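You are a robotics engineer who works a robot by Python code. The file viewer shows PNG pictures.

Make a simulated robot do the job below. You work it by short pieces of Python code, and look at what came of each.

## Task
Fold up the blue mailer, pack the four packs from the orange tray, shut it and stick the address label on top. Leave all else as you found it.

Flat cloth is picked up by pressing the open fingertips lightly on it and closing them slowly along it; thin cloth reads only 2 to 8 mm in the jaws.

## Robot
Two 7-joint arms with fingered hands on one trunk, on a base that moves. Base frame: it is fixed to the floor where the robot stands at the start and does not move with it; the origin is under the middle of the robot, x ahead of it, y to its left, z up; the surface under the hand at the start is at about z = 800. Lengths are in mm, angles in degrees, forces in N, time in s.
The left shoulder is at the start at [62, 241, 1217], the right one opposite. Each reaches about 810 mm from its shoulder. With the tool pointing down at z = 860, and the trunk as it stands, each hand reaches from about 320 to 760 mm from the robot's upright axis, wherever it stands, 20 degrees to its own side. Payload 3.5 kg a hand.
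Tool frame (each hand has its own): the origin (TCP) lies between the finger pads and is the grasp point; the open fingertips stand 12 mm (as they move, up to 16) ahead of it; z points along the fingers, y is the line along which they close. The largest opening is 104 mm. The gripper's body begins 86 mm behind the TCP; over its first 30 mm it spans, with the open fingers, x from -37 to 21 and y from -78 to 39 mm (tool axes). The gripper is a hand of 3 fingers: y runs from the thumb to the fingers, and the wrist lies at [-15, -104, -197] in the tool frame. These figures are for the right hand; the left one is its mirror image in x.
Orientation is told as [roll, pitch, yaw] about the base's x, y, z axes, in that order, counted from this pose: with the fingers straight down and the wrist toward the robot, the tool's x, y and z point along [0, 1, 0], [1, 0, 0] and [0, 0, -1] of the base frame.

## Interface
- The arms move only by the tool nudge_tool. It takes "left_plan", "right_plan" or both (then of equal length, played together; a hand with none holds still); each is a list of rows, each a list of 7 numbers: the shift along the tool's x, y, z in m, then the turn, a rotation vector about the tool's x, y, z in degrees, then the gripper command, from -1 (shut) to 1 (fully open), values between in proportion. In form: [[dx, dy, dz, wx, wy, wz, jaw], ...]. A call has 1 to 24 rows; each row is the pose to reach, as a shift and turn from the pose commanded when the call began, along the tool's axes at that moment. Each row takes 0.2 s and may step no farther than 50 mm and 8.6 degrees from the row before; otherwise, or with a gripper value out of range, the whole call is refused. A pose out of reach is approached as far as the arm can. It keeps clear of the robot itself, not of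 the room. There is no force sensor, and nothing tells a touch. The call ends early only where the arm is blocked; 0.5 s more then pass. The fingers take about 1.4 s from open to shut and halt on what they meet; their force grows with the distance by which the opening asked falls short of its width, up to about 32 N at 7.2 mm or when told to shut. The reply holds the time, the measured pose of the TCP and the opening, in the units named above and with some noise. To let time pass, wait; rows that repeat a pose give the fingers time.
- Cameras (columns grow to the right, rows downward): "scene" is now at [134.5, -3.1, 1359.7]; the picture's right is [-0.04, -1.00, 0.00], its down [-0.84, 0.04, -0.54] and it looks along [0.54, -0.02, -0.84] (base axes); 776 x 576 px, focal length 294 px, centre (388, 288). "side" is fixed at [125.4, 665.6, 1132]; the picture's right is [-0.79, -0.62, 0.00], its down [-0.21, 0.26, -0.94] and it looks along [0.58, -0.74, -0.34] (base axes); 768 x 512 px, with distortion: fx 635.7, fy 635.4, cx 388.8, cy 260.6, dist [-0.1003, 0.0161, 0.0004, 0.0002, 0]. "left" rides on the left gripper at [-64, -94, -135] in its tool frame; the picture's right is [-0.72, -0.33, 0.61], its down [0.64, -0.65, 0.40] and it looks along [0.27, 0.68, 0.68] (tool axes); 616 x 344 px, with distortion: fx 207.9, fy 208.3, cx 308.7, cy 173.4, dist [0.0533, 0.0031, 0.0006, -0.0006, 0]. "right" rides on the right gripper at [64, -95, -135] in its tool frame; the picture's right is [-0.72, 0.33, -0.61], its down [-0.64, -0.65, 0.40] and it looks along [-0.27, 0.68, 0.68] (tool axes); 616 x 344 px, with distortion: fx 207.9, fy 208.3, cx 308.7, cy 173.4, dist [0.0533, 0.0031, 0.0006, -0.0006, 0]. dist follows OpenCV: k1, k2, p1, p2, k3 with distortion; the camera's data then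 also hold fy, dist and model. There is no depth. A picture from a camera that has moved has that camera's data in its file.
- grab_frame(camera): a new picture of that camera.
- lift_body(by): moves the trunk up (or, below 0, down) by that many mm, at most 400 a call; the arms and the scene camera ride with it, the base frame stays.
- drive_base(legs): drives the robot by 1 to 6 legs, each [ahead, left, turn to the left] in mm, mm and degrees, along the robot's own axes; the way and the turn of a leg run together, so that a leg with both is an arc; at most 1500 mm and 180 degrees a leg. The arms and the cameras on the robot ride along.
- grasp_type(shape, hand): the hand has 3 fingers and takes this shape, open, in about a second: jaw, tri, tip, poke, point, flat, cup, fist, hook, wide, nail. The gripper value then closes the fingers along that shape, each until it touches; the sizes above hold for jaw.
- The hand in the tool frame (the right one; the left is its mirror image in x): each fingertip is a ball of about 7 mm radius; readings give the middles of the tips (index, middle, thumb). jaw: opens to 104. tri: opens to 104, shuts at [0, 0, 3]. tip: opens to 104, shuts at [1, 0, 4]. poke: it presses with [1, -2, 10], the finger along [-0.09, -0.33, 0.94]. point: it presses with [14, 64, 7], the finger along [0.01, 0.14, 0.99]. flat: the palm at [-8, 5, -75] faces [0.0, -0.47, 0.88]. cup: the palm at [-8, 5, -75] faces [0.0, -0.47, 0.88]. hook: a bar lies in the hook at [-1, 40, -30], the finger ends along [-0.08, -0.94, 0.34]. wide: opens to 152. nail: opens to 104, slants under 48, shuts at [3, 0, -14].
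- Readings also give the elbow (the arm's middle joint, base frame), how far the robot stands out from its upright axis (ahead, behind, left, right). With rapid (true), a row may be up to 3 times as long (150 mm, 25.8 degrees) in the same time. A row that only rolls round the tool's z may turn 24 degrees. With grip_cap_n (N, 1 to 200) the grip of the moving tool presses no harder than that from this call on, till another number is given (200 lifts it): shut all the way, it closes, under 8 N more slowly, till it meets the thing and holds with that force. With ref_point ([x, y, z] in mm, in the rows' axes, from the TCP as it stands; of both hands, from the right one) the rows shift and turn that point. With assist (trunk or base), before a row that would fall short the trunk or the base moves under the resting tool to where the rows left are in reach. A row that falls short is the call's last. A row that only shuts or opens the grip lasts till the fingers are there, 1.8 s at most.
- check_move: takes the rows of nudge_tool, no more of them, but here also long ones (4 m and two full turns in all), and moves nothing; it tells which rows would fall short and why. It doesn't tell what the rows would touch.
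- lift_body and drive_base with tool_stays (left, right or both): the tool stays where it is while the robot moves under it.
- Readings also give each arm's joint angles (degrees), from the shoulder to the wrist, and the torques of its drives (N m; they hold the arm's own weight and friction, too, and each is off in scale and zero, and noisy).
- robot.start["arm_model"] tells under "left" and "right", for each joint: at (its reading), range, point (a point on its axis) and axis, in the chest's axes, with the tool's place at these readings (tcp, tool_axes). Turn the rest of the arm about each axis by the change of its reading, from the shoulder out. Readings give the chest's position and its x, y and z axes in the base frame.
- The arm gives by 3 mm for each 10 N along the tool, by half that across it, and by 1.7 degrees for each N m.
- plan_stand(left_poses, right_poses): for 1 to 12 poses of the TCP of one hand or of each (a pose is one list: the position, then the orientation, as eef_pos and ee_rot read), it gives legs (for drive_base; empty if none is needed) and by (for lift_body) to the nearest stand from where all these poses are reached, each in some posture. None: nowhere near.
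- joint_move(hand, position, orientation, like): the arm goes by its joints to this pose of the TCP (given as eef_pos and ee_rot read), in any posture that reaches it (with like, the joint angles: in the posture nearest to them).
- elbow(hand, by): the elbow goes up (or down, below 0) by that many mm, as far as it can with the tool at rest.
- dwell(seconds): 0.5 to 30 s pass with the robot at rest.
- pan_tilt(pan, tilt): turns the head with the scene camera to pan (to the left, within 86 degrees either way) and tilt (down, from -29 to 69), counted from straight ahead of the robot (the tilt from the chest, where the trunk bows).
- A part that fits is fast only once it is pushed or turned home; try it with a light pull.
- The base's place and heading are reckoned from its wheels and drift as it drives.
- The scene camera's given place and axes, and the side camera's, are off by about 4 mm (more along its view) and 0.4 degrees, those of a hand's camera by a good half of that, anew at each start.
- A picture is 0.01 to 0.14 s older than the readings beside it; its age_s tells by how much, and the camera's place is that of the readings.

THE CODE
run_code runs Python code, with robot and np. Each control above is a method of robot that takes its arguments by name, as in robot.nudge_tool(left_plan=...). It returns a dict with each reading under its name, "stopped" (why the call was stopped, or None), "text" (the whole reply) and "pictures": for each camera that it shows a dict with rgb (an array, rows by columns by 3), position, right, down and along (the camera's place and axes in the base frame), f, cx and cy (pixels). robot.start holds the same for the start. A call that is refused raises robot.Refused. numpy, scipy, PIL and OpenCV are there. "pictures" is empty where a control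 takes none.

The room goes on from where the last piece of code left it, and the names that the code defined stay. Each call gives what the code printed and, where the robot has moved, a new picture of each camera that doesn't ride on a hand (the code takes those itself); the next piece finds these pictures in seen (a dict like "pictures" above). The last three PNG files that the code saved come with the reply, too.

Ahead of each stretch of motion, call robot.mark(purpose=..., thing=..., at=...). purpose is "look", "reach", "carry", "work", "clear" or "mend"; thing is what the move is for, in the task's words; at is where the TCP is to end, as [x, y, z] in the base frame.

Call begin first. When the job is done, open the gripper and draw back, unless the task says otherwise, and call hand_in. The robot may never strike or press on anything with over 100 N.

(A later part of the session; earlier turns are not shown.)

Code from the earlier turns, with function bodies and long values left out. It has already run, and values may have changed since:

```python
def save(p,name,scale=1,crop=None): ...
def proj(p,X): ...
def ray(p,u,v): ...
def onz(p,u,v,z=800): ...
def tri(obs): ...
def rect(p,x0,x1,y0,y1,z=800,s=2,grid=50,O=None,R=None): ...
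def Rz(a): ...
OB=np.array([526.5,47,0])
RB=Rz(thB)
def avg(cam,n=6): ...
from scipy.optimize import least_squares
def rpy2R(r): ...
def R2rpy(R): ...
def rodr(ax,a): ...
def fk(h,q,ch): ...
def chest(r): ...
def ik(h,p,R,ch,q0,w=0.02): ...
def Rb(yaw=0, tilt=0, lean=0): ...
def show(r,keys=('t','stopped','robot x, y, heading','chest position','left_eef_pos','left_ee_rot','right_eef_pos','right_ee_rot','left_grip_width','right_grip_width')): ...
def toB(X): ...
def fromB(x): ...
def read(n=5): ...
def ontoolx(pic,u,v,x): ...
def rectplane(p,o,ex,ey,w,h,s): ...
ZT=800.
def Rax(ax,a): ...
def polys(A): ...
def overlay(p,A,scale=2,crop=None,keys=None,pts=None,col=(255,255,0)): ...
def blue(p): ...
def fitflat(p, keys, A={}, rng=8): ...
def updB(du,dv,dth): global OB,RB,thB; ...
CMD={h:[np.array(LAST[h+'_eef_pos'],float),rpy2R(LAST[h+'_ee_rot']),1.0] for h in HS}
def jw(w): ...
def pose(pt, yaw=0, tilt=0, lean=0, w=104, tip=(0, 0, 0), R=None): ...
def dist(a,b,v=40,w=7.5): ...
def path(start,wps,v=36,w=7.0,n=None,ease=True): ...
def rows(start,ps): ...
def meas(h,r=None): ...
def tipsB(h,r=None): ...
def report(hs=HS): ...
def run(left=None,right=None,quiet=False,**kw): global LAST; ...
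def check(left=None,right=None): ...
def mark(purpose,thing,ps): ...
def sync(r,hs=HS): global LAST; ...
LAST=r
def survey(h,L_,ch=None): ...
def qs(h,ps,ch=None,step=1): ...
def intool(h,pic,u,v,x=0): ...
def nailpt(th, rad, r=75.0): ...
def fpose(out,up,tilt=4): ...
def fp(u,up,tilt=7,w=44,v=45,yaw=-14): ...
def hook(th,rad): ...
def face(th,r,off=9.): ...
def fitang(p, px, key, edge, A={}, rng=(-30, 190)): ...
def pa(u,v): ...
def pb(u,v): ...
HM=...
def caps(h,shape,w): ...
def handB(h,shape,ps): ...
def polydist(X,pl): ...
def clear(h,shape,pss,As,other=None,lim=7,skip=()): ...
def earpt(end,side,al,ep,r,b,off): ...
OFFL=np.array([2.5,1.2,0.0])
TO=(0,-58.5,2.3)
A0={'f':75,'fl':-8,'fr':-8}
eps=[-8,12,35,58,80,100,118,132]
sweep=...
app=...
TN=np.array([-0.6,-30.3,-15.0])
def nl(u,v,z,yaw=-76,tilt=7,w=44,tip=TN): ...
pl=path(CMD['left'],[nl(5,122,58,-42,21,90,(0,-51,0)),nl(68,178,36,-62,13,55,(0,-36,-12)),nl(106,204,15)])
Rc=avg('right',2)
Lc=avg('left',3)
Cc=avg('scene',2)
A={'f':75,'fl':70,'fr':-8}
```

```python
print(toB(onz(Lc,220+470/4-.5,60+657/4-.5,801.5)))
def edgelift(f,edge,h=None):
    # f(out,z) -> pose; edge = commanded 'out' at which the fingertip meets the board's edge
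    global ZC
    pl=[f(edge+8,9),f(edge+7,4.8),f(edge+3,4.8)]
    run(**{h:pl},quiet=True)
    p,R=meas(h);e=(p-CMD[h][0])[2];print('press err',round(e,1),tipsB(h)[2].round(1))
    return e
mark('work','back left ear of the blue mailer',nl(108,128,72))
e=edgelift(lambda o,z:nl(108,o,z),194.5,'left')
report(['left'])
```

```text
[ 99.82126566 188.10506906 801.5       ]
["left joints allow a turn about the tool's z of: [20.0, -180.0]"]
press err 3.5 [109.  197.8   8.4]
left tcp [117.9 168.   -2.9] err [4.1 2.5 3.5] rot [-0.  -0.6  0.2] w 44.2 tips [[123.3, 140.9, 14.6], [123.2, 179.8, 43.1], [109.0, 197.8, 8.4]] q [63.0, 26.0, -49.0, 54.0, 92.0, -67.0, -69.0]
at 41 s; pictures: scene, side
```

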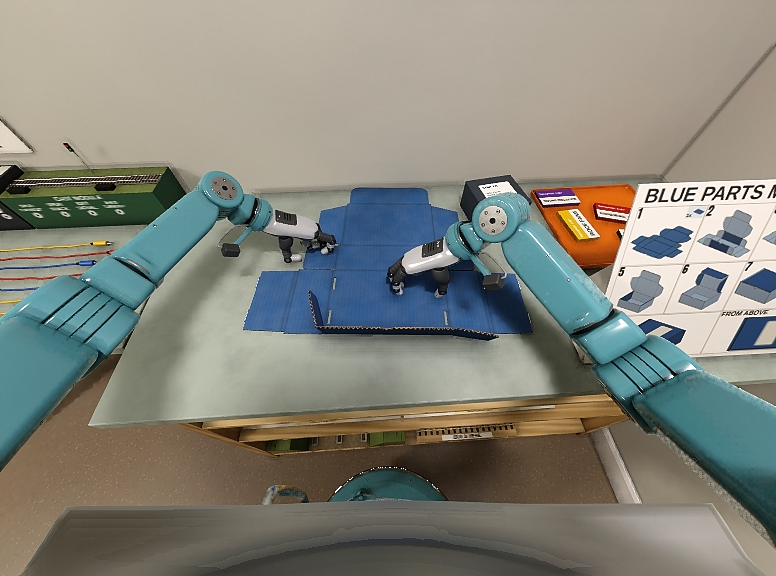

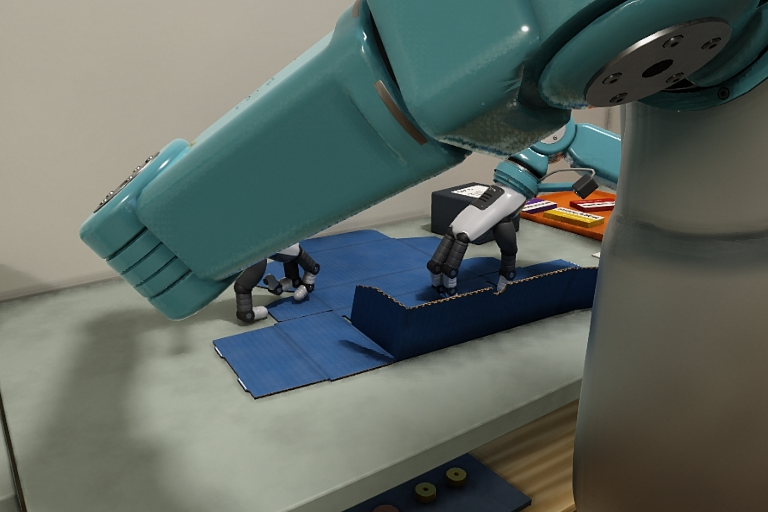

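```python
def ehook(th,rad): t=np.radians(th);return nl(108,116.2+rad*np.cos(t)+6.4,7.6+rad*np.sin(t))
pl=[nl(108,193.5,6),nl(108,191.3,6.2)]+[ehook(t,68.6) for t in (1.5,4,8,14,22,31)]
run(pl); print(LAST['left_joint torques'])
Sc=avg('side',1);Cc=avg('scene',1)
save(Sc,'a.png',6,(210,230,400,370))
```

```text
["left joints allow a turn about the tool's z of: [30.0, -190.0]"]
t 43.4
left tcp [118.5 153.2  32. ] err [4.7 3.8 0.3] rot [-0.1 -0.3  0.2] w 44.0 tips [[124.0, 126.1, 49.5], [124.0, 165.0, 77.9], [108.9, 183.4, 43.2]] q [65.0, 27.0, -49.0, 60.0, 90.0, -69.0, -62.0]
right tcp [ 16.1 -65.7  13.6] err [2.1 0.5 6.1] rot [0.1 0.1 0. ] w 61.7 tips [[16.5, -27.5, 9.7], [33.7, -29.7, 10.7], [9.3, -105.9, 10.8]] q [46.0, 19.0, -38.0, 90.0, 62.0, -80.0, -40.0]
[10.75, -3.25, 4.37, 5.72, 1.8, 0.41, 0.22]
at 43 s; pictures: scene, side, a.png
```

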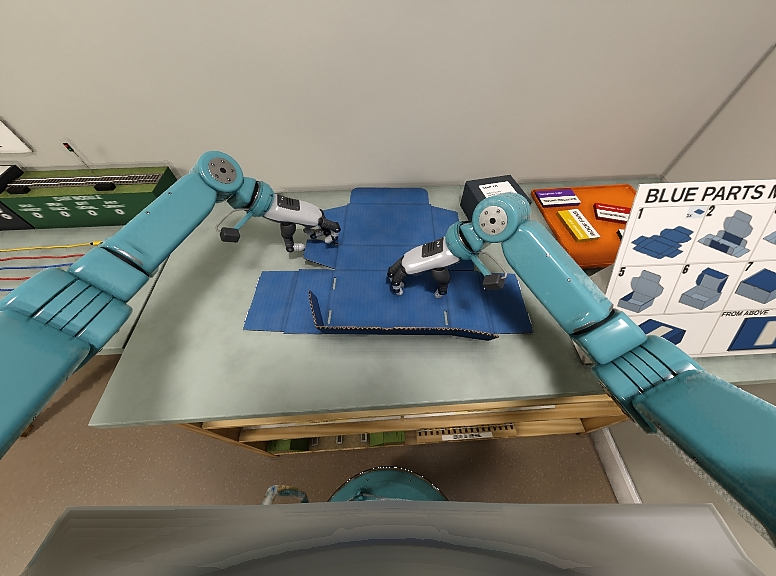

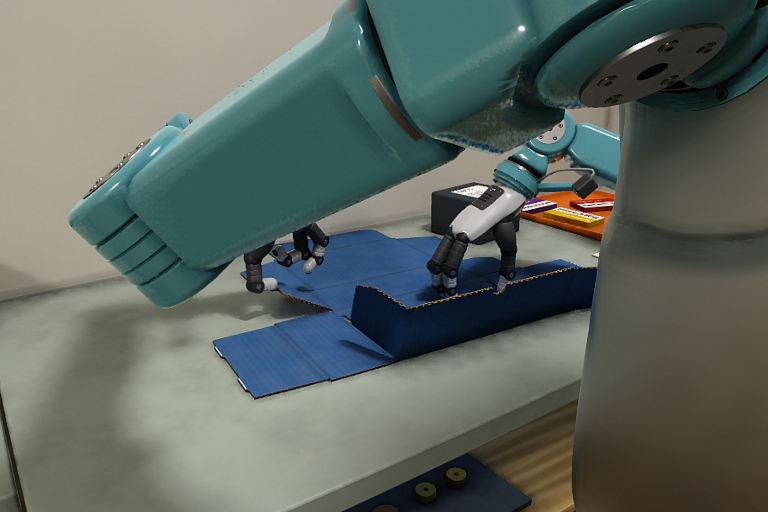

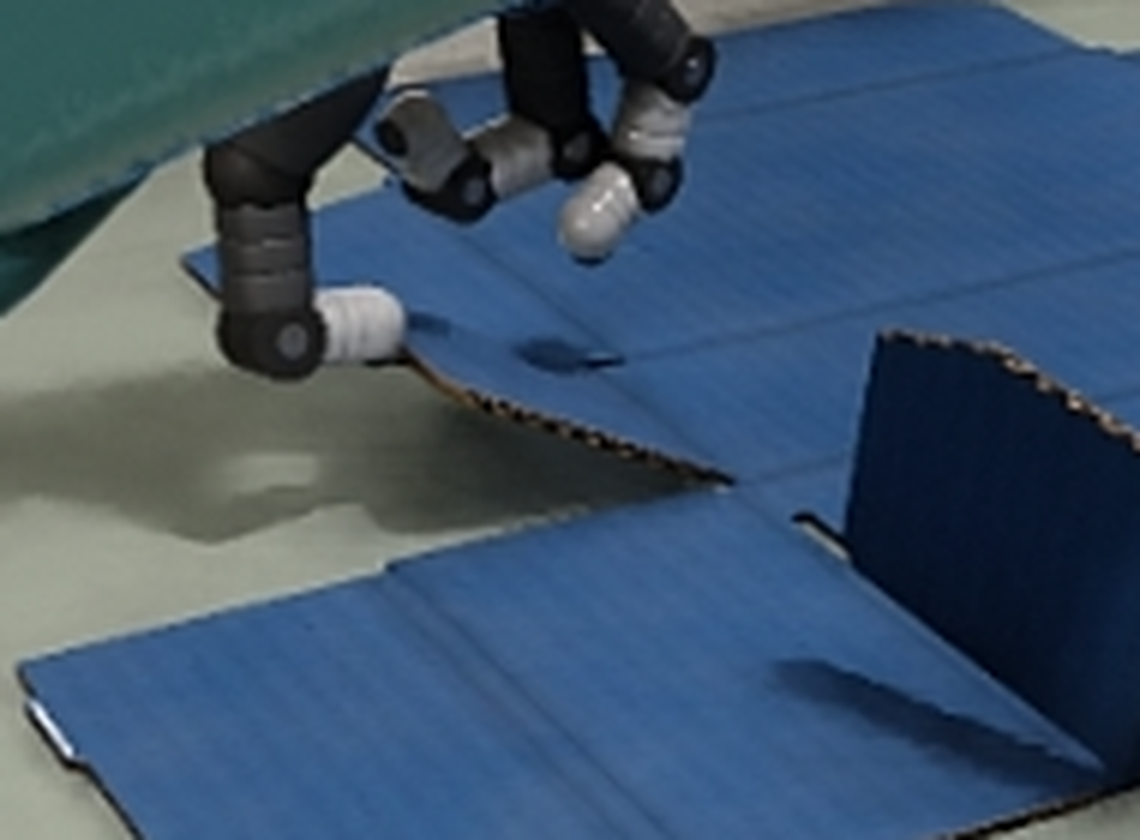

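```python
def eface(th,r,off): t=np.radians(th);return nl(108,116.2+r*np.cos(t)+off*np.sin(t),2.1+r*np.sin(t)-off*np.cos(t))
pl=[ehook(t,r) for t,r in [(42,68.4),(54,68),(66,67.4),(78,66.8)]]+[eface(*x) for x in [(88,70,8.5),(97,65,9.5),(108,61,10),(121,59,10),(133,58,10)]]
check(pl)
run(pl); print(LAST['left_joint torques'])
Cc=avg('scene',1);Rc=avg('right',1)
A={'f':72,'fl':72,'fr':-8,'bl':133}
save(overlay(Cc,A,6,(240,190,460,350),keys=['bl','b']),'a.png')
```

```text
left 9 ['every row is in reach']
["left joints allow a turn about the tool's z of: [30.0, -160.0]"]
t 45.6
left tcp [117.8  53.9  40.5] err [4.  2.  0.4] rot [-0.3 -0.4  0.2] w 44.8 tips [[123.3, 26.9, 58.1], [123.3, 65.9, 86.4], [109.0, 84.7, 51.1]] q [67.0, 18.0, -54.0, 61.0, 85.0, -63.0, -51.0]
right tcp [ 16.2 -65.9  13.6] err [2.2 0.3 6.1] rot [0.1 0.1 0. ] w 61.7 tips [[16.5, -27.7, 9.7], [33.8, -29.9, 10.7], [9.4, -106.0, 10.8]] q [46.0, 19.0, -38.0, 90.0, 62.0, -80.0, -40.0]
[11.19, -1.32, 5.31, 4.2, 0.66, 0.57, 0.02]
at 46 s; pictures: scene, side, a.png
```

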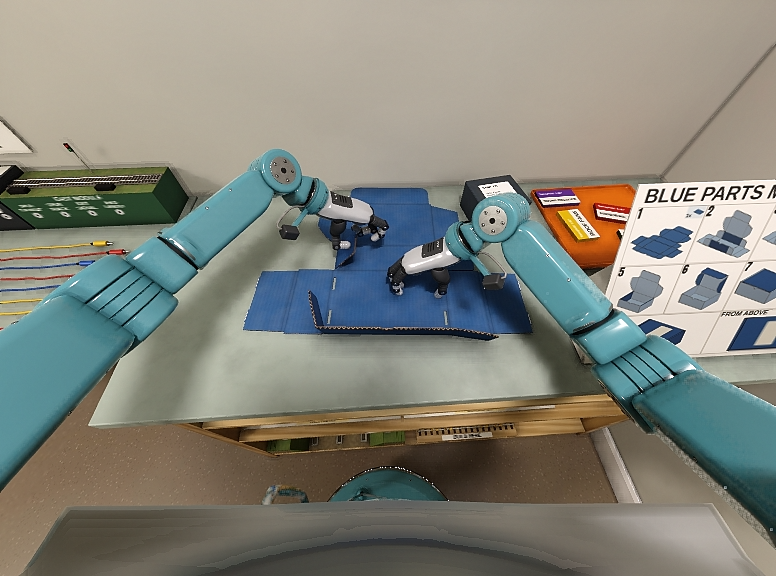

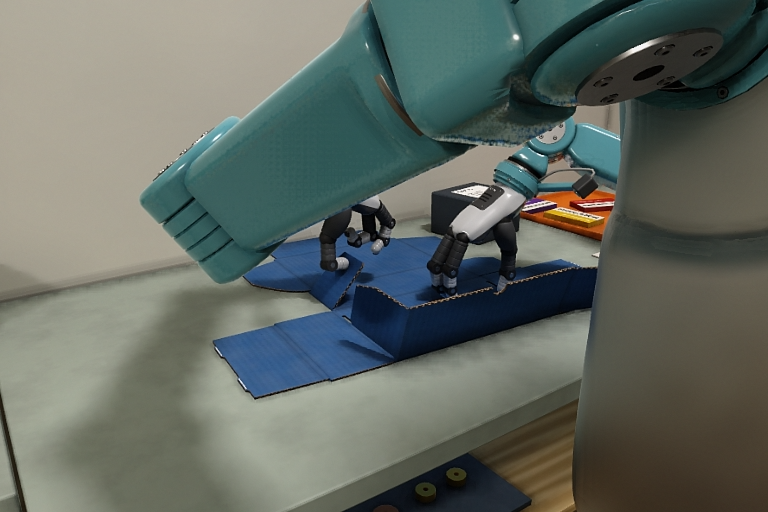

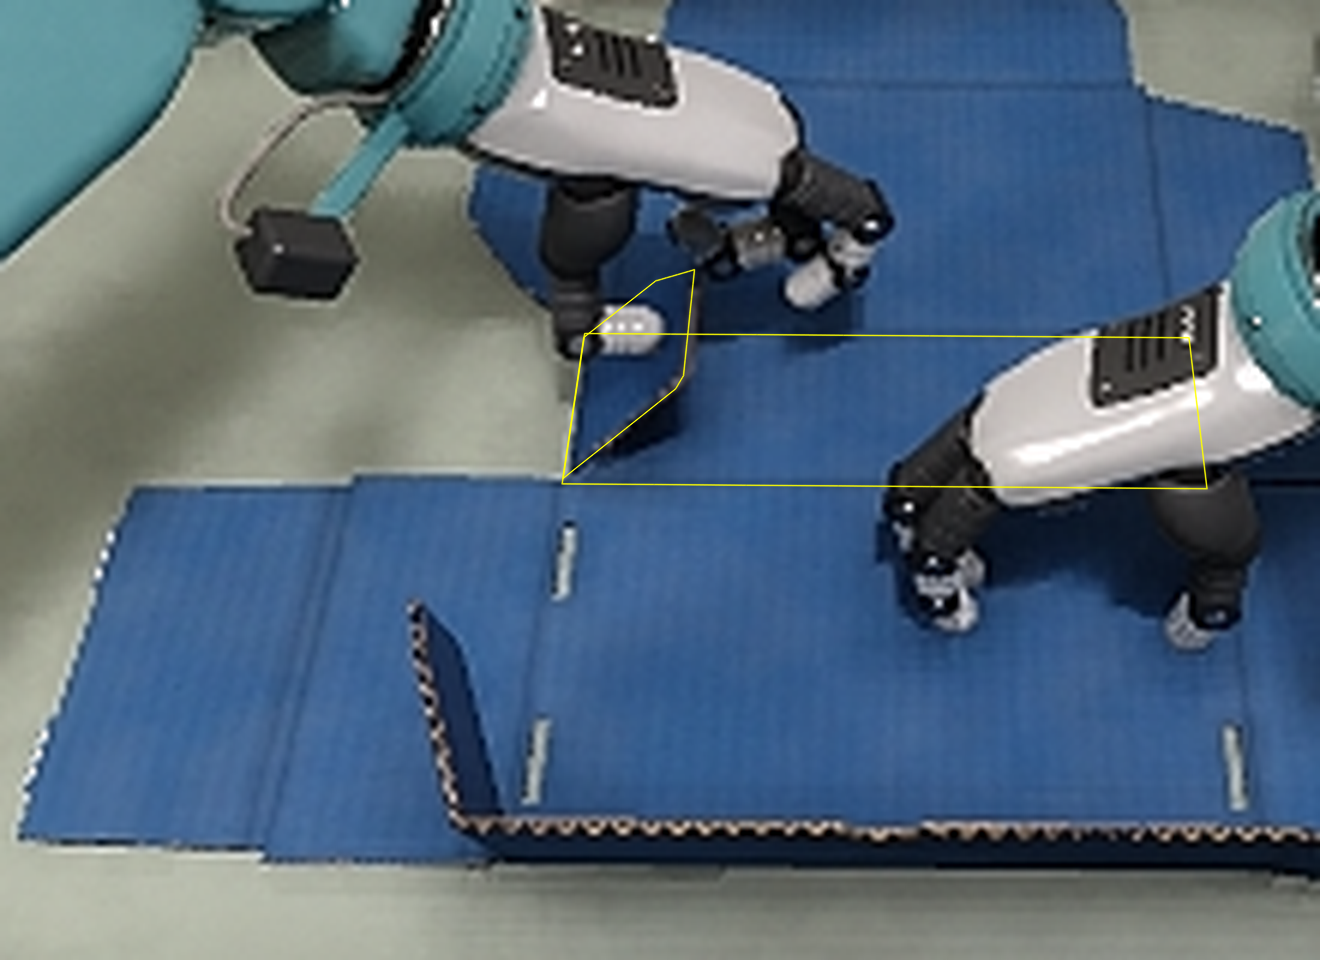

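```python
def L_(u,v,z,yaw=-80,tilt=0,lean=0,w=104,tip=(0,0,0)): return pose(np.array([u,v,z])-OFFL,yaw,tilt,lean,w=w,tip=tip)
pl=[eface(141,58,10),eface(128,61,10),eface(108,66,11)]+path(eface(108,66,11),[L_(116,118,76,-79,2,w=70),L_(118,126,84,-80,0,w=90)],v=25)
run(pl,quiet=True)
mark('reach','back left ear of the blue mailer',L_(122,117,55))
LAST=robot.grasp_type(shape='jaw',hand='left');CMD['left'][2]=1.0;report(['left'])
Lc=avg('left',3);Cc=avg('scene',2)
A={'f':72,'fl':72,'fr':-8,'bl':74}
save(overlay(Lc,A,4,(220,60,560,344),pts=tipsB('left')+[0,0,ZT]),'a.png')
save(overlay(Cc,A,6,(240,190,460,350),keys=['bl','b']),'b.png')
print(fitflat(Lc,['il','ol','dl'],A))
```

```text
["left joints allow a turn about the tool's z of: [30.0, -180.0]"]
left tcp [117.7 126.2  84.6] err [2.2 1.4 0.6] rot [-0.4 -0.6  0. ] w 96.5 tips [[121.9, 69.0, 82.1], [137.6, 74.1, 81.6], [107.7, 185.5, 81.5]] q [73.0, 24.0, -53.0, 62.0, 87.0, -76.0, -54.0]
(array([ 7.47, -5.19,  0.68,  0.04]), 51, np.float64(1.91))
at 49 s; pictures: scene, side, a.png, b.png
```

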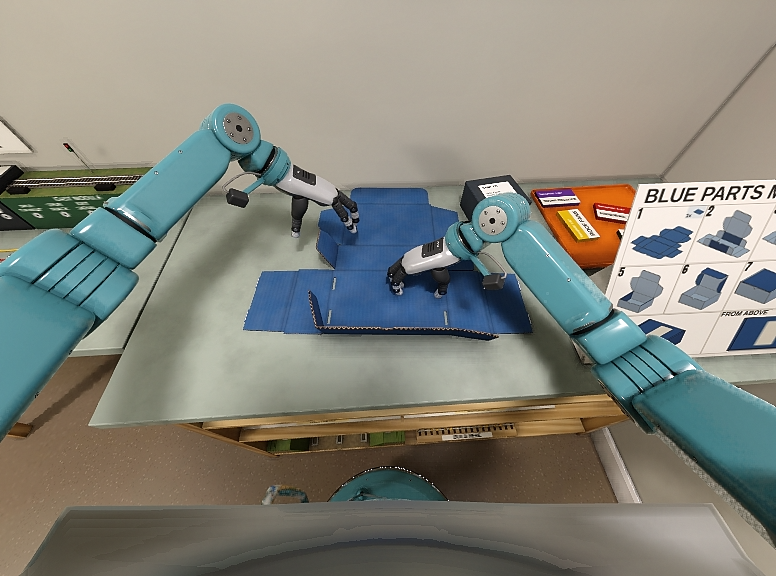

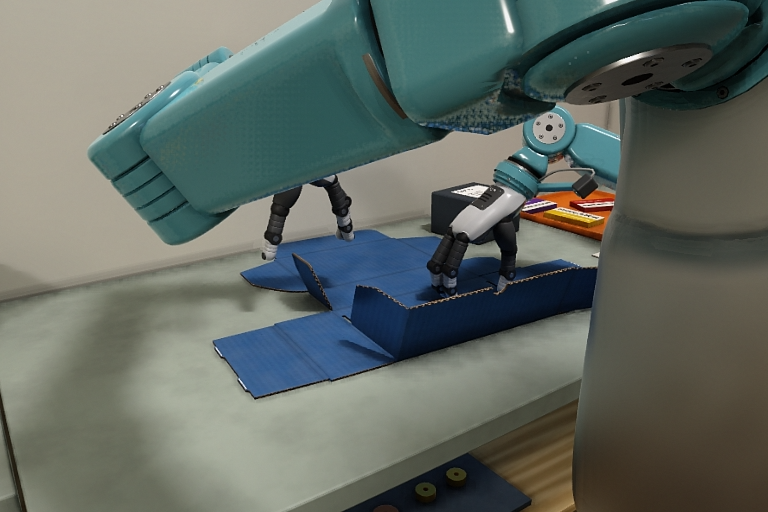

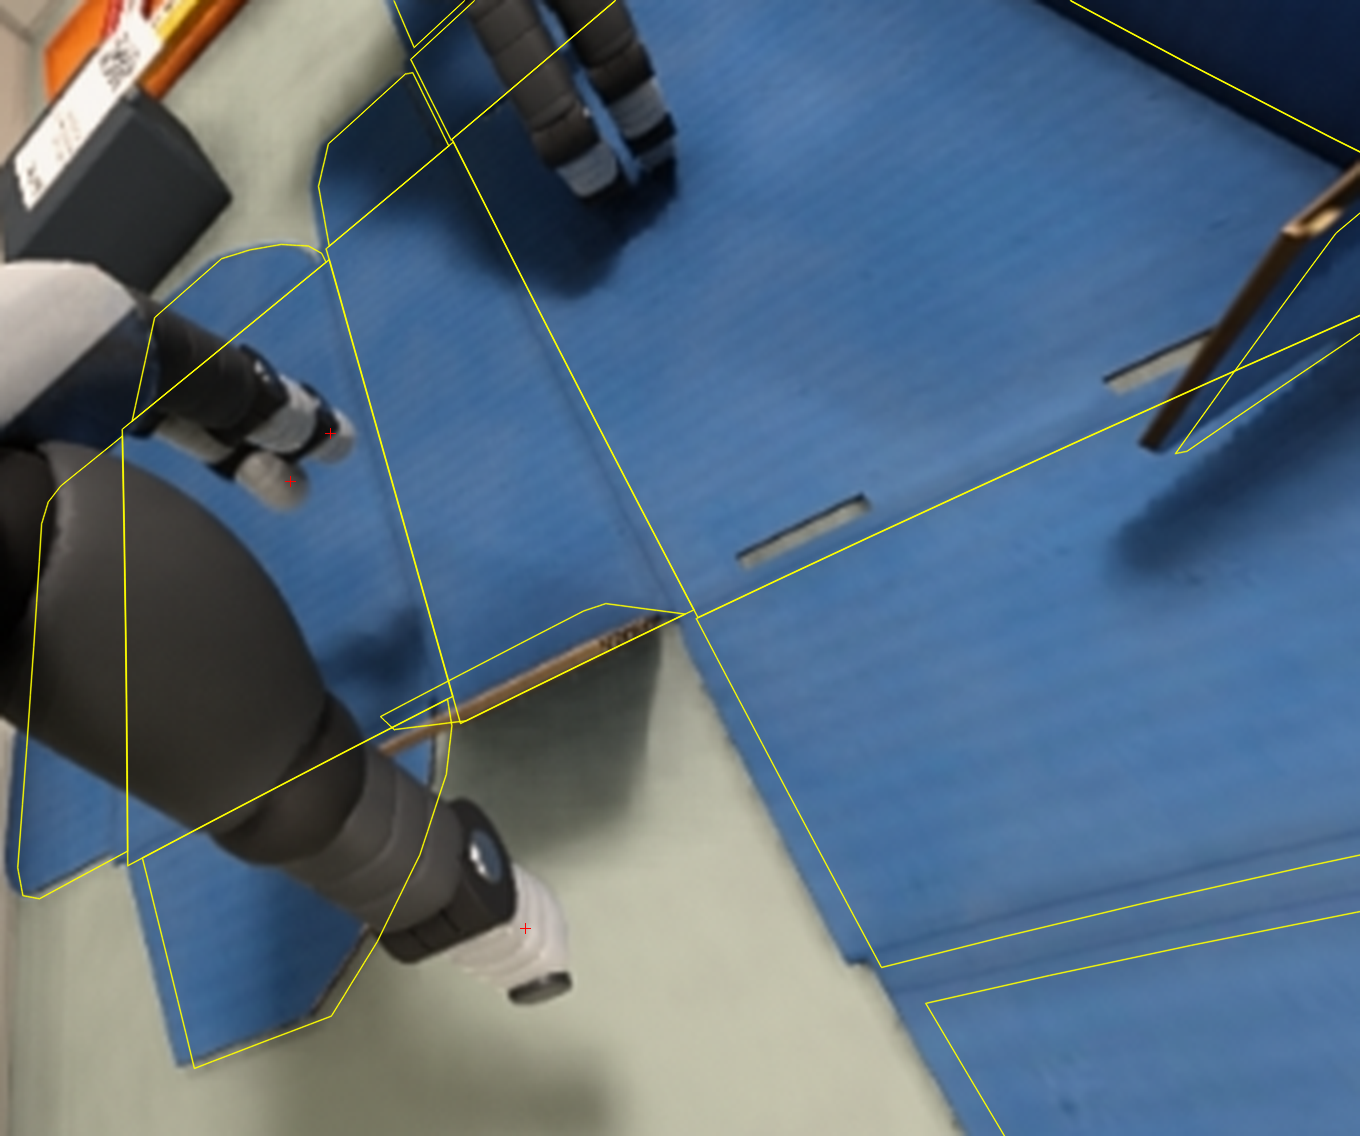

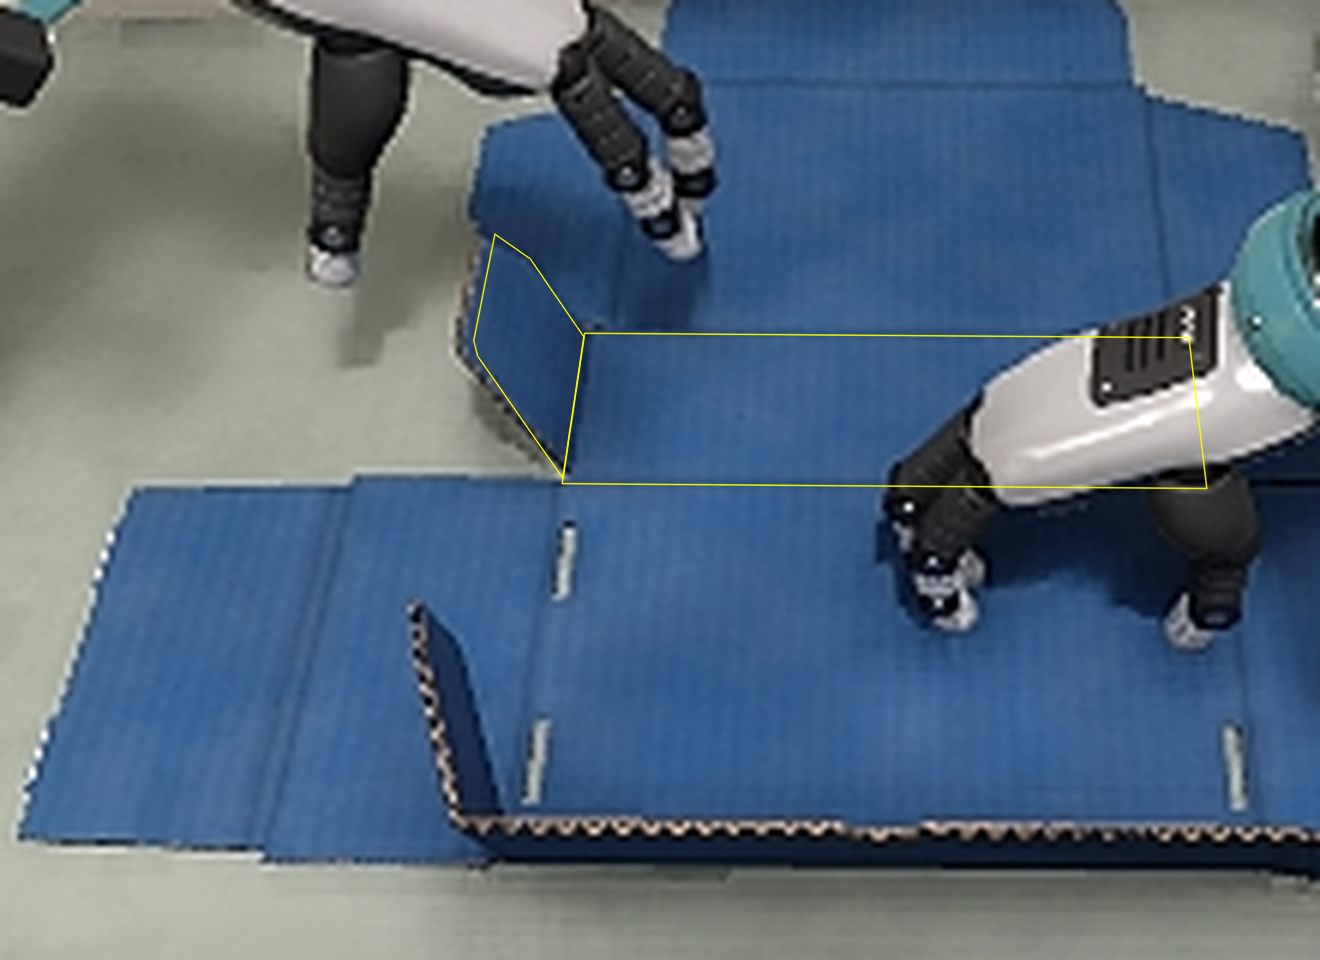

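```python
print(proj(Cc,(tipsB('left')+[0,0,ZT])@RB.T+OB).round(1))
PT=(2,0,3.5)
def bw(al,lean,yaw=-84,w=0,r=40,b=50,v=115.8):
    a=np.radians(al);return L_(81+r*np.cos(a)-b*np.sin(a),v,2.5+r*np.sin(a)+b*np.cos(a),yaw,0,lean,w,PT)
pl=path(CMD['left'],[L_(121,122,66,-82,0,-2,70,PT),L_(121,119,52.5,-84,0,-4,40,PT)],n=5)+[bw(0,-4,w=14),bw(0,-4),bw(0,-4)]
sw=[bw(a,-4+a*.33) for a in (6,16,28,40,52,64,75,84)]
print(qs('left',pl+sw));check(pl+sw)
clear('left','jaw',sw,[{**A,'b':a,'bl':90} for a in (6,16,28,40,52,64,75,84)],('right','jaw',CMD['right']),skip=['bl'])
print('right');clear('right','jaw',[CMD['right']],{**A,'b':90,'bl':90},lim=20)
run(pl,grip_cap_n=8)
Lc=avg('left',2)
save(overlay(Lc,{**A,'bl':90},4,(220,60,560,344),keys=['bl','b']),'a.png')
```

```text
[[353.6 228.4]
 [351.7 223.4]
 [296.  233.2]]
[[ 74.  23. -54.  60.  87. -77. -55.   0.]
 [ 74.  21. -54.  57.  88. -77. -58.   0.]
 [ 74.  20. -54.  53.  88. -78. -60.   0.]
 [ 75.  18. -54.  49.  89. -79. -63.   0.]
 [ 75.  17. -54.  47.  89. -79. -64.   0.]
 [ 75.  17. -54.  47.  89. -79. -64.   0.]
 [ 75.  17. -54.  47.  89. -79. -64.   0.]
 [ 75.  17. -54.  47.  89. -79. -64.   0.]
 [ 73.  20. -54.  55.  88. -78. -61.   0.]
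 [ 71.  24. -54.  65.  86. -75. -56.   0.]
 [ 68.  28. -54.  76.  83. -72. -52.   0.]
 [ 65.  32. -54.  85.  80. -69. -48.   0.]
 [ 62.  35. -54.  93.  76. -66. -45.   0.]
 [ 59.  38. -54. 100.  71. -63. -43.   0.]
 [ 56.  40. -55. 105.  66. -60. -41.   0.]
 [ 53.  42. -55. 109.  61. -58. -39.   0.]]
left 16 ['every row is in reach']
right
0 floor:indextip -6, dr:wrist 15, or:thumbtip 6, table:indextip -3
["left joints allow a turn about the tool's z of: [10.0, -170.0]"]
t 51.6
left tcp [119.8 115.5  56.1] err [ 3.  1. -0.] rot [-0.2 -0.3 -0.1] w 0.2 tips [[114.1, 112.1, 52.5], [131.4, 111.1, 51.6], [118.9, 125.8, 53.0]] q [75.0, 16.0, -54.0, 46.0, 89.0, -79.0, -65.0]
right tcp [ 16.2 -65.9  13.6] err [2.2 0.3 6.1] rot [0.1 0.1 0. ] w 61.7 tips [[16.5, -27.7, 9.7], [33.8, -29.9, 10.7], [9.4, -106.0, 10.8]] q [46.0, 19.0, -38.0, 90.0, 62.0, -80.0, -40.0]
at 52 s; pictures: scene, side, a.png
```

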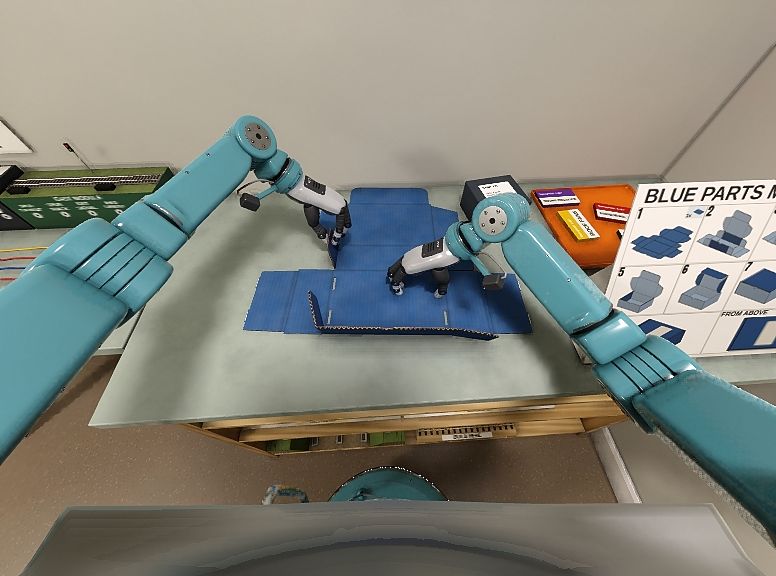

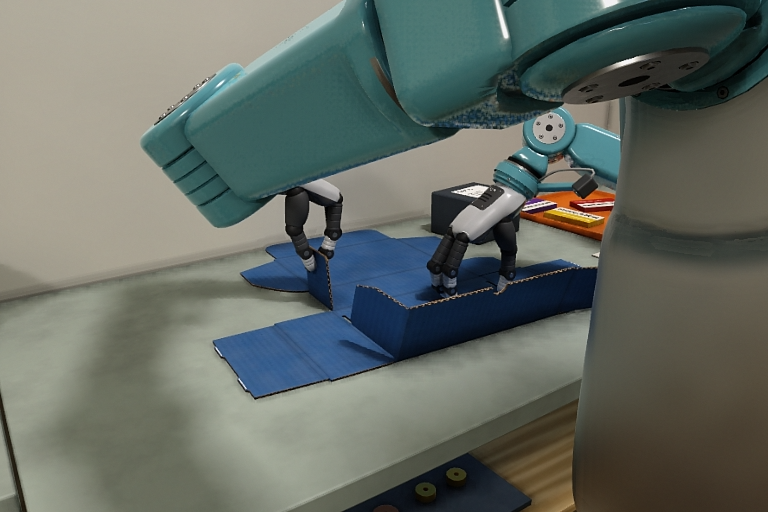

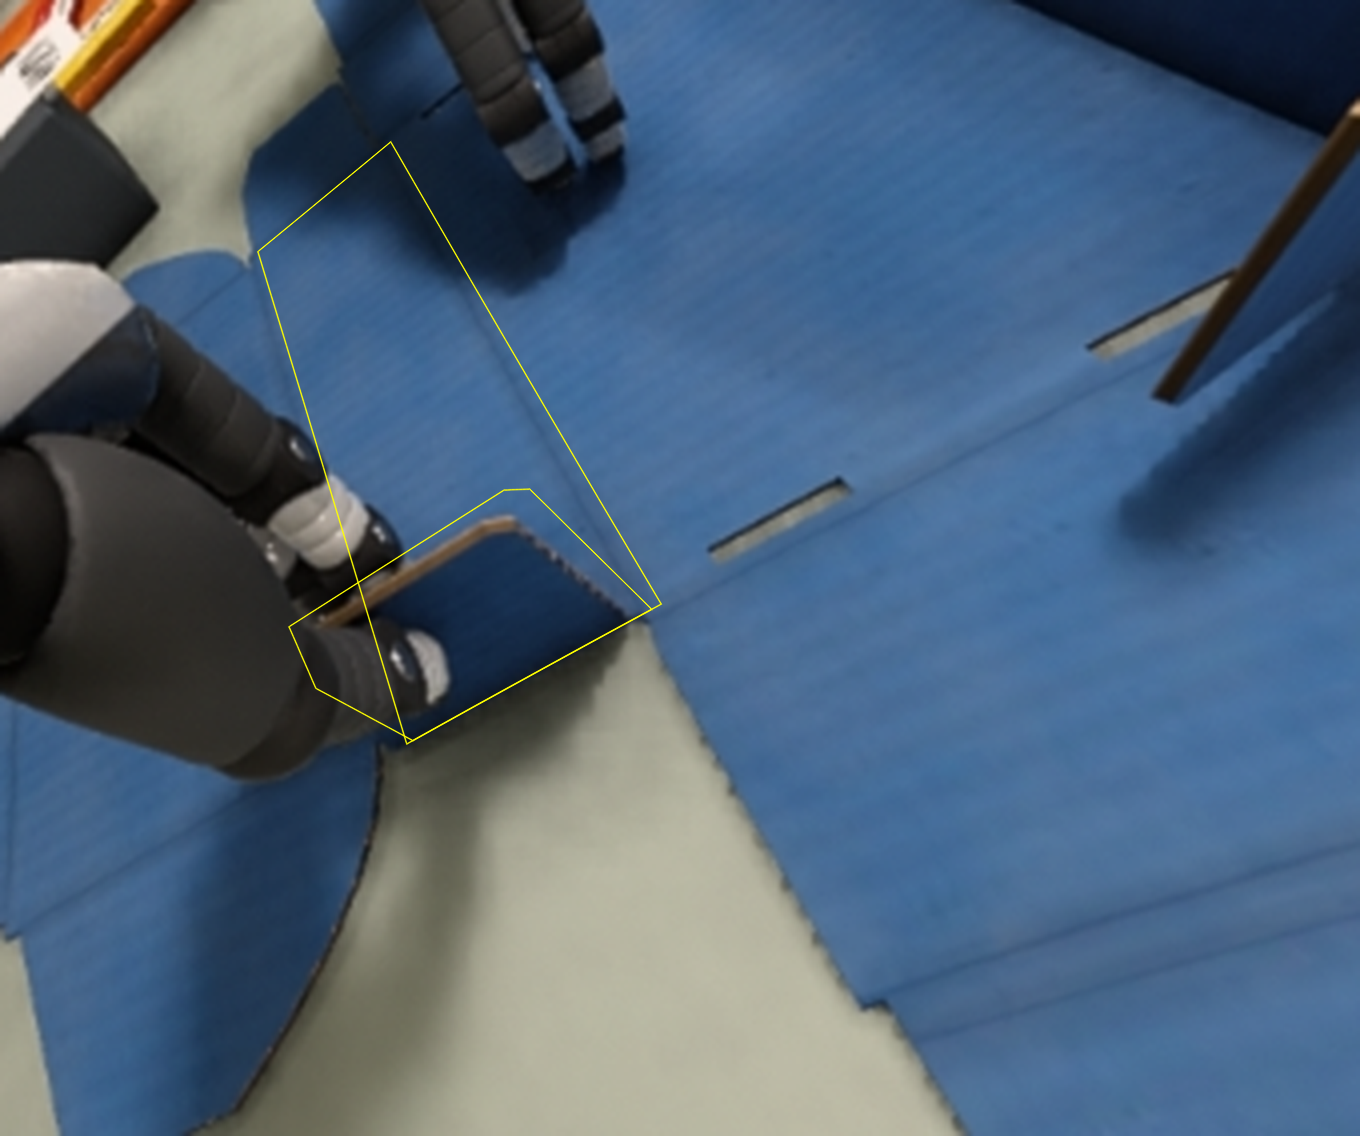

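```python
def bw(al,lean,yaw=-84,w=0,r=41.5,b=50,v=115):
    a=np.radians(al);return L_(79.5+r*np.cos(a)-b*np.sin(a),v,2.5+r*np.sin(a)+b*np.cos(a),yaw,0,lean,w,PT)
sw=[bw(a,-4+a*.36) for a in (3,9,17,26,35,44,52)]
mark('work','back wall of the blue mailer',bw(86,27))
run(sw); print(LAST['left_joint torques'])
Lc=avg('left',2);Cc=avg('scene',1);Sc=avg('side',1)
A={'f':72,'fl':72,'fr':-8,'bl':90,'b':52}
save(overlay(Lc,A,4,(220,60,560,344),keys=['bl','b']),'a.png')
save(overlay(Cc,A,4,(240,130,560,360),keys=['bl','b','lid','tuck','br','dr']),'b.png')
```

```text
["left joints allow a turn about the tool's z of: [150.0, -160.0]"]
t 53.5
left tcp [ 62.9 115.7  67.5] err [ 2.5  2.2 -1.4] rot [-0.4 -0.2  0. ] w 0.2 tips [[58.1, 111.2, 62.6], [74.7, 113.1, 66.3], [62.9, 126.2, 64.6]] q [63.0, 37.0, -56.0, 95.0, 76.0, -63.0, -45.0]
right tcp [ 14.8 -62.8  14. ] err [0.8 3.4 6.5] rot [0.6 0.2 0.3] w 62.8 tips [[14.0, -23.4, 10.7], [30.6, -26.9, 10.8], [7.7, -103.0, 11.1]] q [46.0, 19.0, -38.0, 90.0, 62.0, -80.0, -40.0]
[10.27, -0.23, 7.52, 6.08, 1.66, 1.06, 0.22]
at 53 s; pictures: scene, side, a.png, b.png
```

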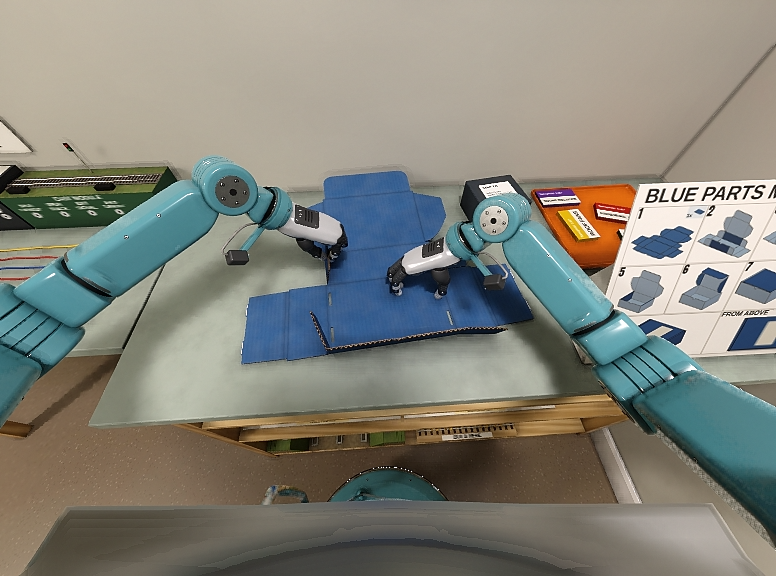

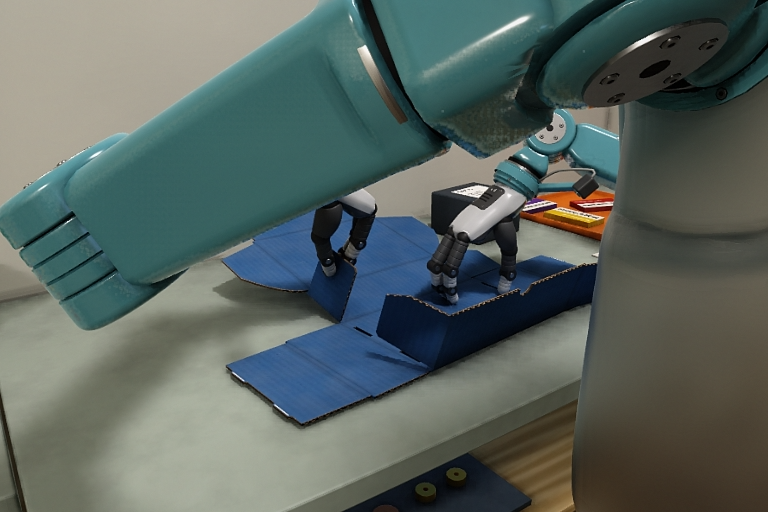

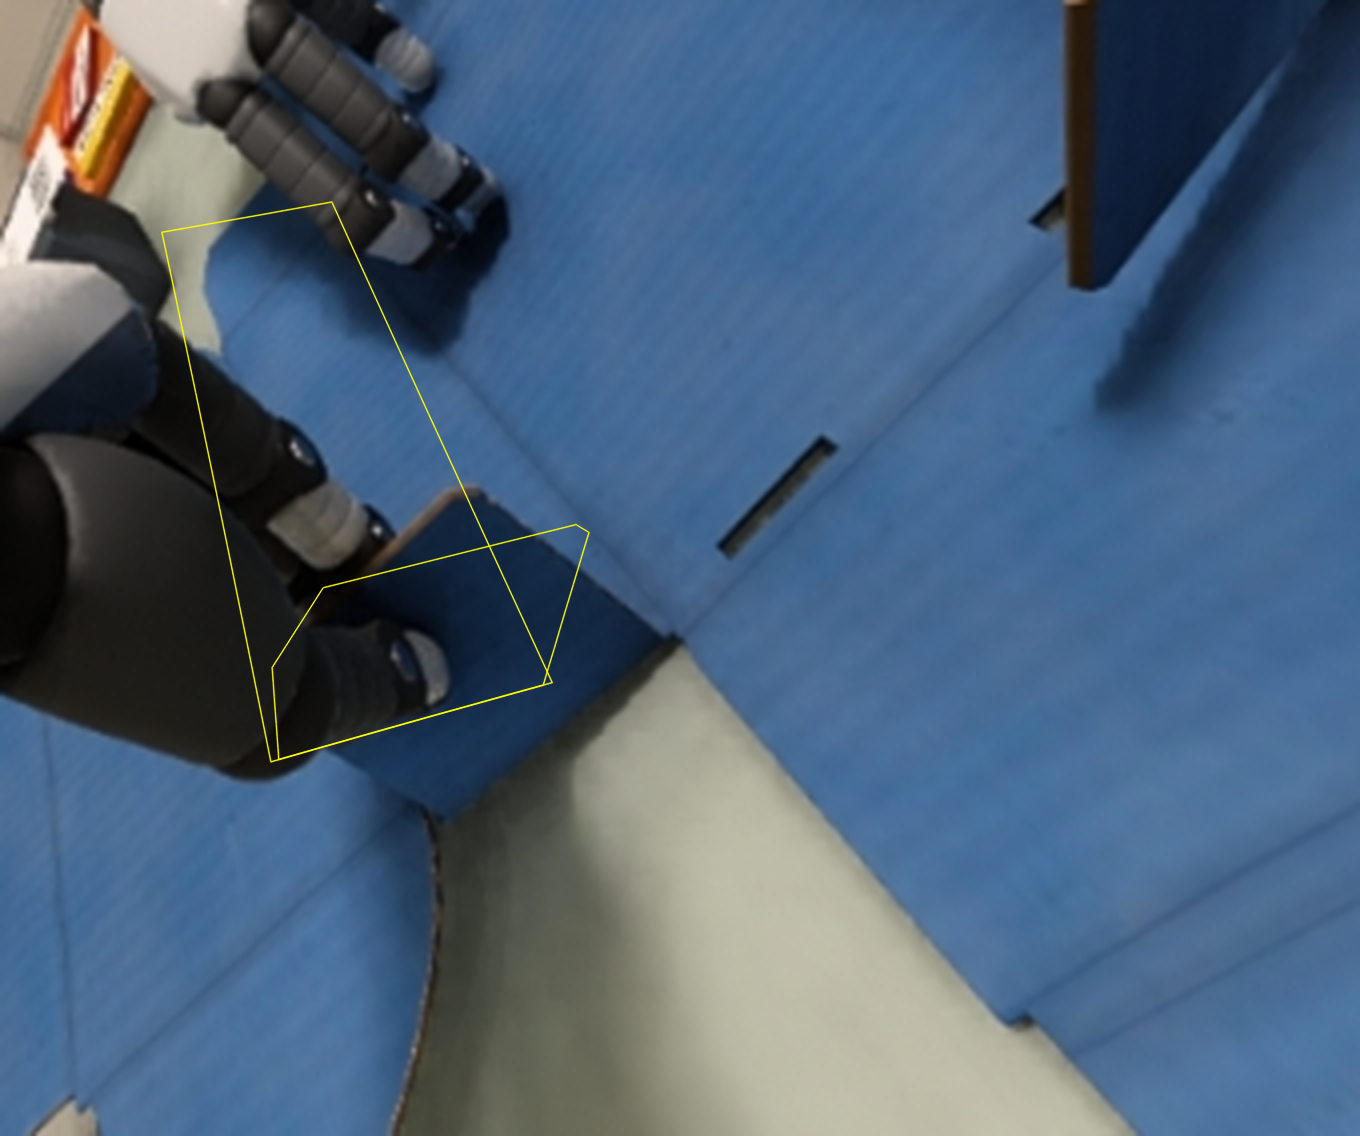

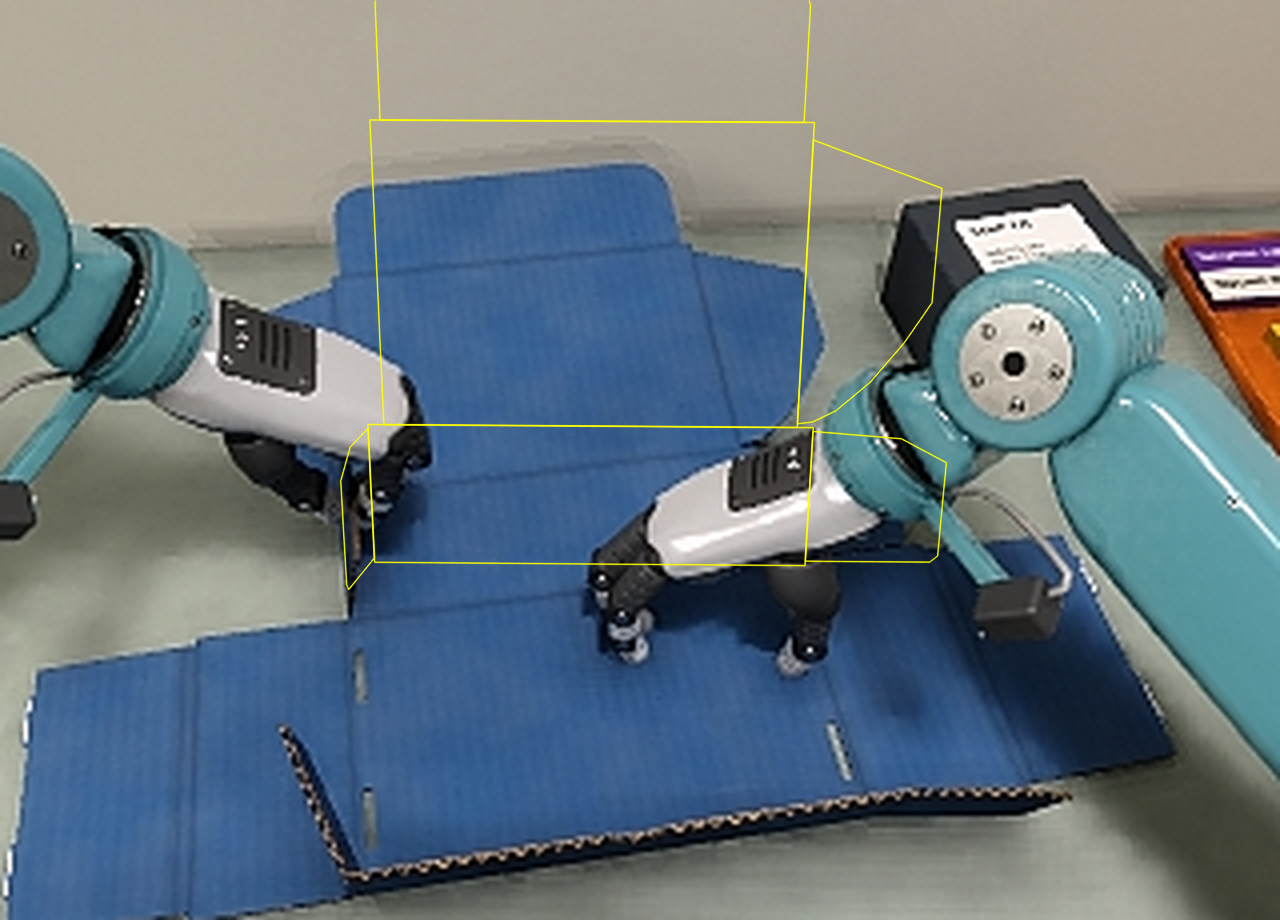

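```python
def fitpts(obs,A,free=(),lock=()):
    # obs: (pic,(px,py),panel,vertex); fits the mailer's pose and the angles in 'free'
    def f(x):
        Ax={**A,**{k:x[3+i] for i,k in enumerate(free)}};PL=polys(Ax);R=RB@Rz(x[2]);O=OB+RB@[x[0],x[1],0];res=[]
        for p,px,k,j in obs: res+=list(proj(p,R@PL[k][j]+O)[0]-np.array(px))
        return np.r_[res,[x[i]*(5 if i in lock else .002) for i in range(3)]]
    s=least_squares(f,np.r_[0,0,0,[A.get(k,0) for k in free]],loss='soft_l1')
    print('fit',s.x[:3].round(1),{k:round(s.x[3+i],1) for i,k in enumerate(free)},'res',s.fun[:-3].round(1).tolist());return s.x
def px(crop,scale,u,v): return (crop[0]+u/scale-.5,crop[1]+v/scale-.5)
cr=(240,130)
x=fitpts([(Cc,px(cr,4,38,670),'il',2),(Cc,px(cr,4,1062,537),'ir',2),(Cc,px(cr,4,1176,757),'ir',1),(Cc,px(cr,4,199,637),'ol',2),(Cc,px(cr,4,692,246),'lid',1),(Cc,px(cr,4,803,270),'dr',6),(Cc,px(cr,4,740,443),'b',1),(Cc,px(cr,4,1070,798),'fr',3),(Cc,px(cr,4,283,728),'fl',3)],{**A,'b':20},free=['b','lid','f','fl'])
print(LAST['left_fingertips'])
pr=[[CMD['right'][0]+[0,0,-4],CMD['right'][1],CMD['right'][2]]]
run(right=pr,quiet=True)
run([CMD['left']]*2,grip_cap_n=3); print(LAST['left_fingertips'])
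```

```text
fit [-18.5  -3.3   9.9] {'b': np.float64(15.5), 'lid': np.float64(-4.7), 'f': np.float64(68.3), 'fl': np.float64(73.6)} res [1.0, 0.4, -0.1, -0.1, -0.9, -0.8, -0.0, 0.9, -0.3, -0.2, 0.4, 0.4, 4.0, 0.3, -0.7, 0.4, -0.1, -0.4]
[[-6.3, 4.0, 3.4], [10.8, 3.9, 4.1], [0.4, -10.4, 3.0]]
["right joints allow a turn about the tool's z of: [120.0, -130.0]"]
["left joints allow a turn about the tool's z of: [150.0, -160.0]"]
t 55.0
left tcp [ 62.  112.9  69.3] err [ 1.7 -0.6  0.4] rot [-0.3 -0.4  0.1] w 0.2 tips [[57.6, 107.6, 64.2], [74.9, 109.1, 67.9], [62.0, 123.4, 66.5]] q [63.0, 37.0, -56.0, 95.0, 76.0, -63.0, -45.0]
right tcp [ 16.1 -64.8  13.9] err [ 2.1  1.5 10.4] rot [0.1 0.2 0.1] w 62.7 tips [[15.4, -25.4, 10.3], [32.1, -28.2, 9.8], [8.8, -104.9, 11.3]] q [46.0, 19.0, -38.0, 90.0, 62.0, -80.0, -40.0]
[[-6.1, 4.8, 3.7], [11.6, 5.2, 4.6], [0.4, -10.4, 3.0]]
at 55 s; pictures: scene, side
```

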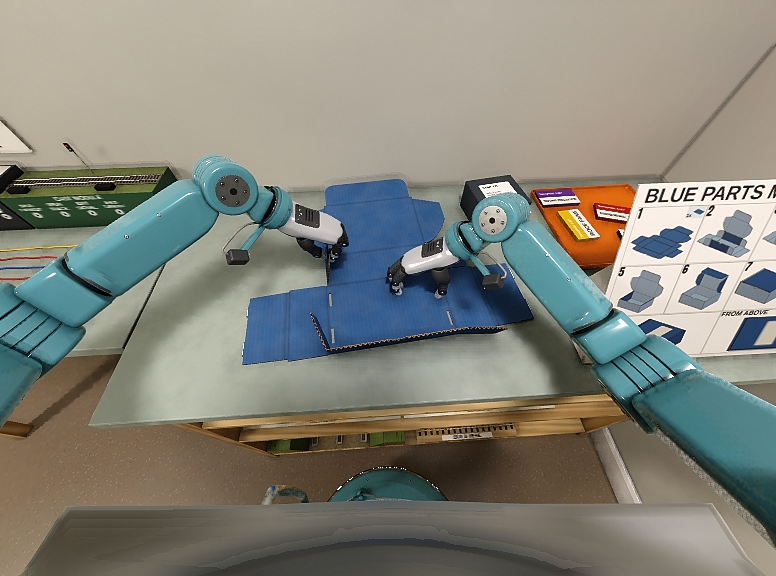

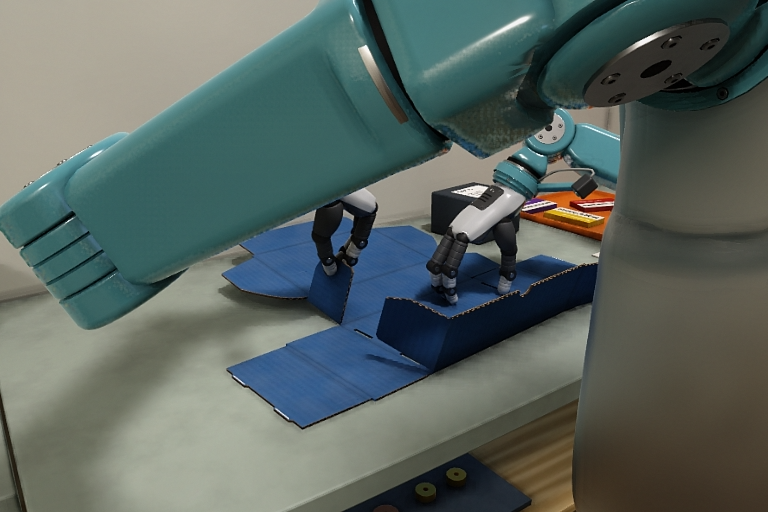

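```python
Cc=avg('scene',3);Lc=avg('left',3);Sc=avg('side',2)
updB(-18.5,-3.3,9.9)
A={'f':70,'fl':72,'fr':-8,'bl':90,'b':10,'lid':-4}
for i in range(2):
    x,n,s=fitflat(Cc,['ol','il','or','ir'],A);print(x,n,s);updB(*x[:3])
print(fitflat(Lc,['ol','il'],A))
save(overlay(Cc,A,4,(230,150,560,380)),'a.png')
save(overlay(Lc,A,4,(220,60,560,344),pts=tipsB('left')+[0,0,ZT]),'b.png')
save(overlay(Sc,A,4,(210,190,560,440),pts=tipsB('left')+[0,0,ZT]),'c.png')
report()
```

```text
B [511.5  48.4   0. ] -10.93
[-1.56 -0.74  0.45  1.51] 148 0.66
B [509.9  47.9   0. ] -10.48
[ 0.04 -0.02  0.04  1.47] 151 0.95
B [509.9  47.9   0. ] -10.44
(array([3.74, 0.55, 0.05, 1.65]), 19, np.float64(0.22))
left tcp [101.7 100.6  69.3] err [ 1.5 -0.8  0.4] rot [-0.3 -0.4  0.1] w 0.2 tips [[96.4, 96.1, 64.2], [113.6, 94.5, 67.9], [103.6, 110.8, 66.5]] q [63.0, 37.0, -56.0, 95.0, 76.0, -63.0, -45.0]
right tcp [ 24.5 -66.   13.9] err [ 2.3  1.1 10.4] rot [0.2 0.2 0.1] w 62.7 tips [[30.9, -27.1, 10.3], [46.8, -32.9, 9.8], [10.1, -104.2, 11.3]] q [46.0, 19.0, -38.0, 90.0, 62.0, -80.0, -40.0]
at 55 s; pictures: a.png, b.png, c.png
```

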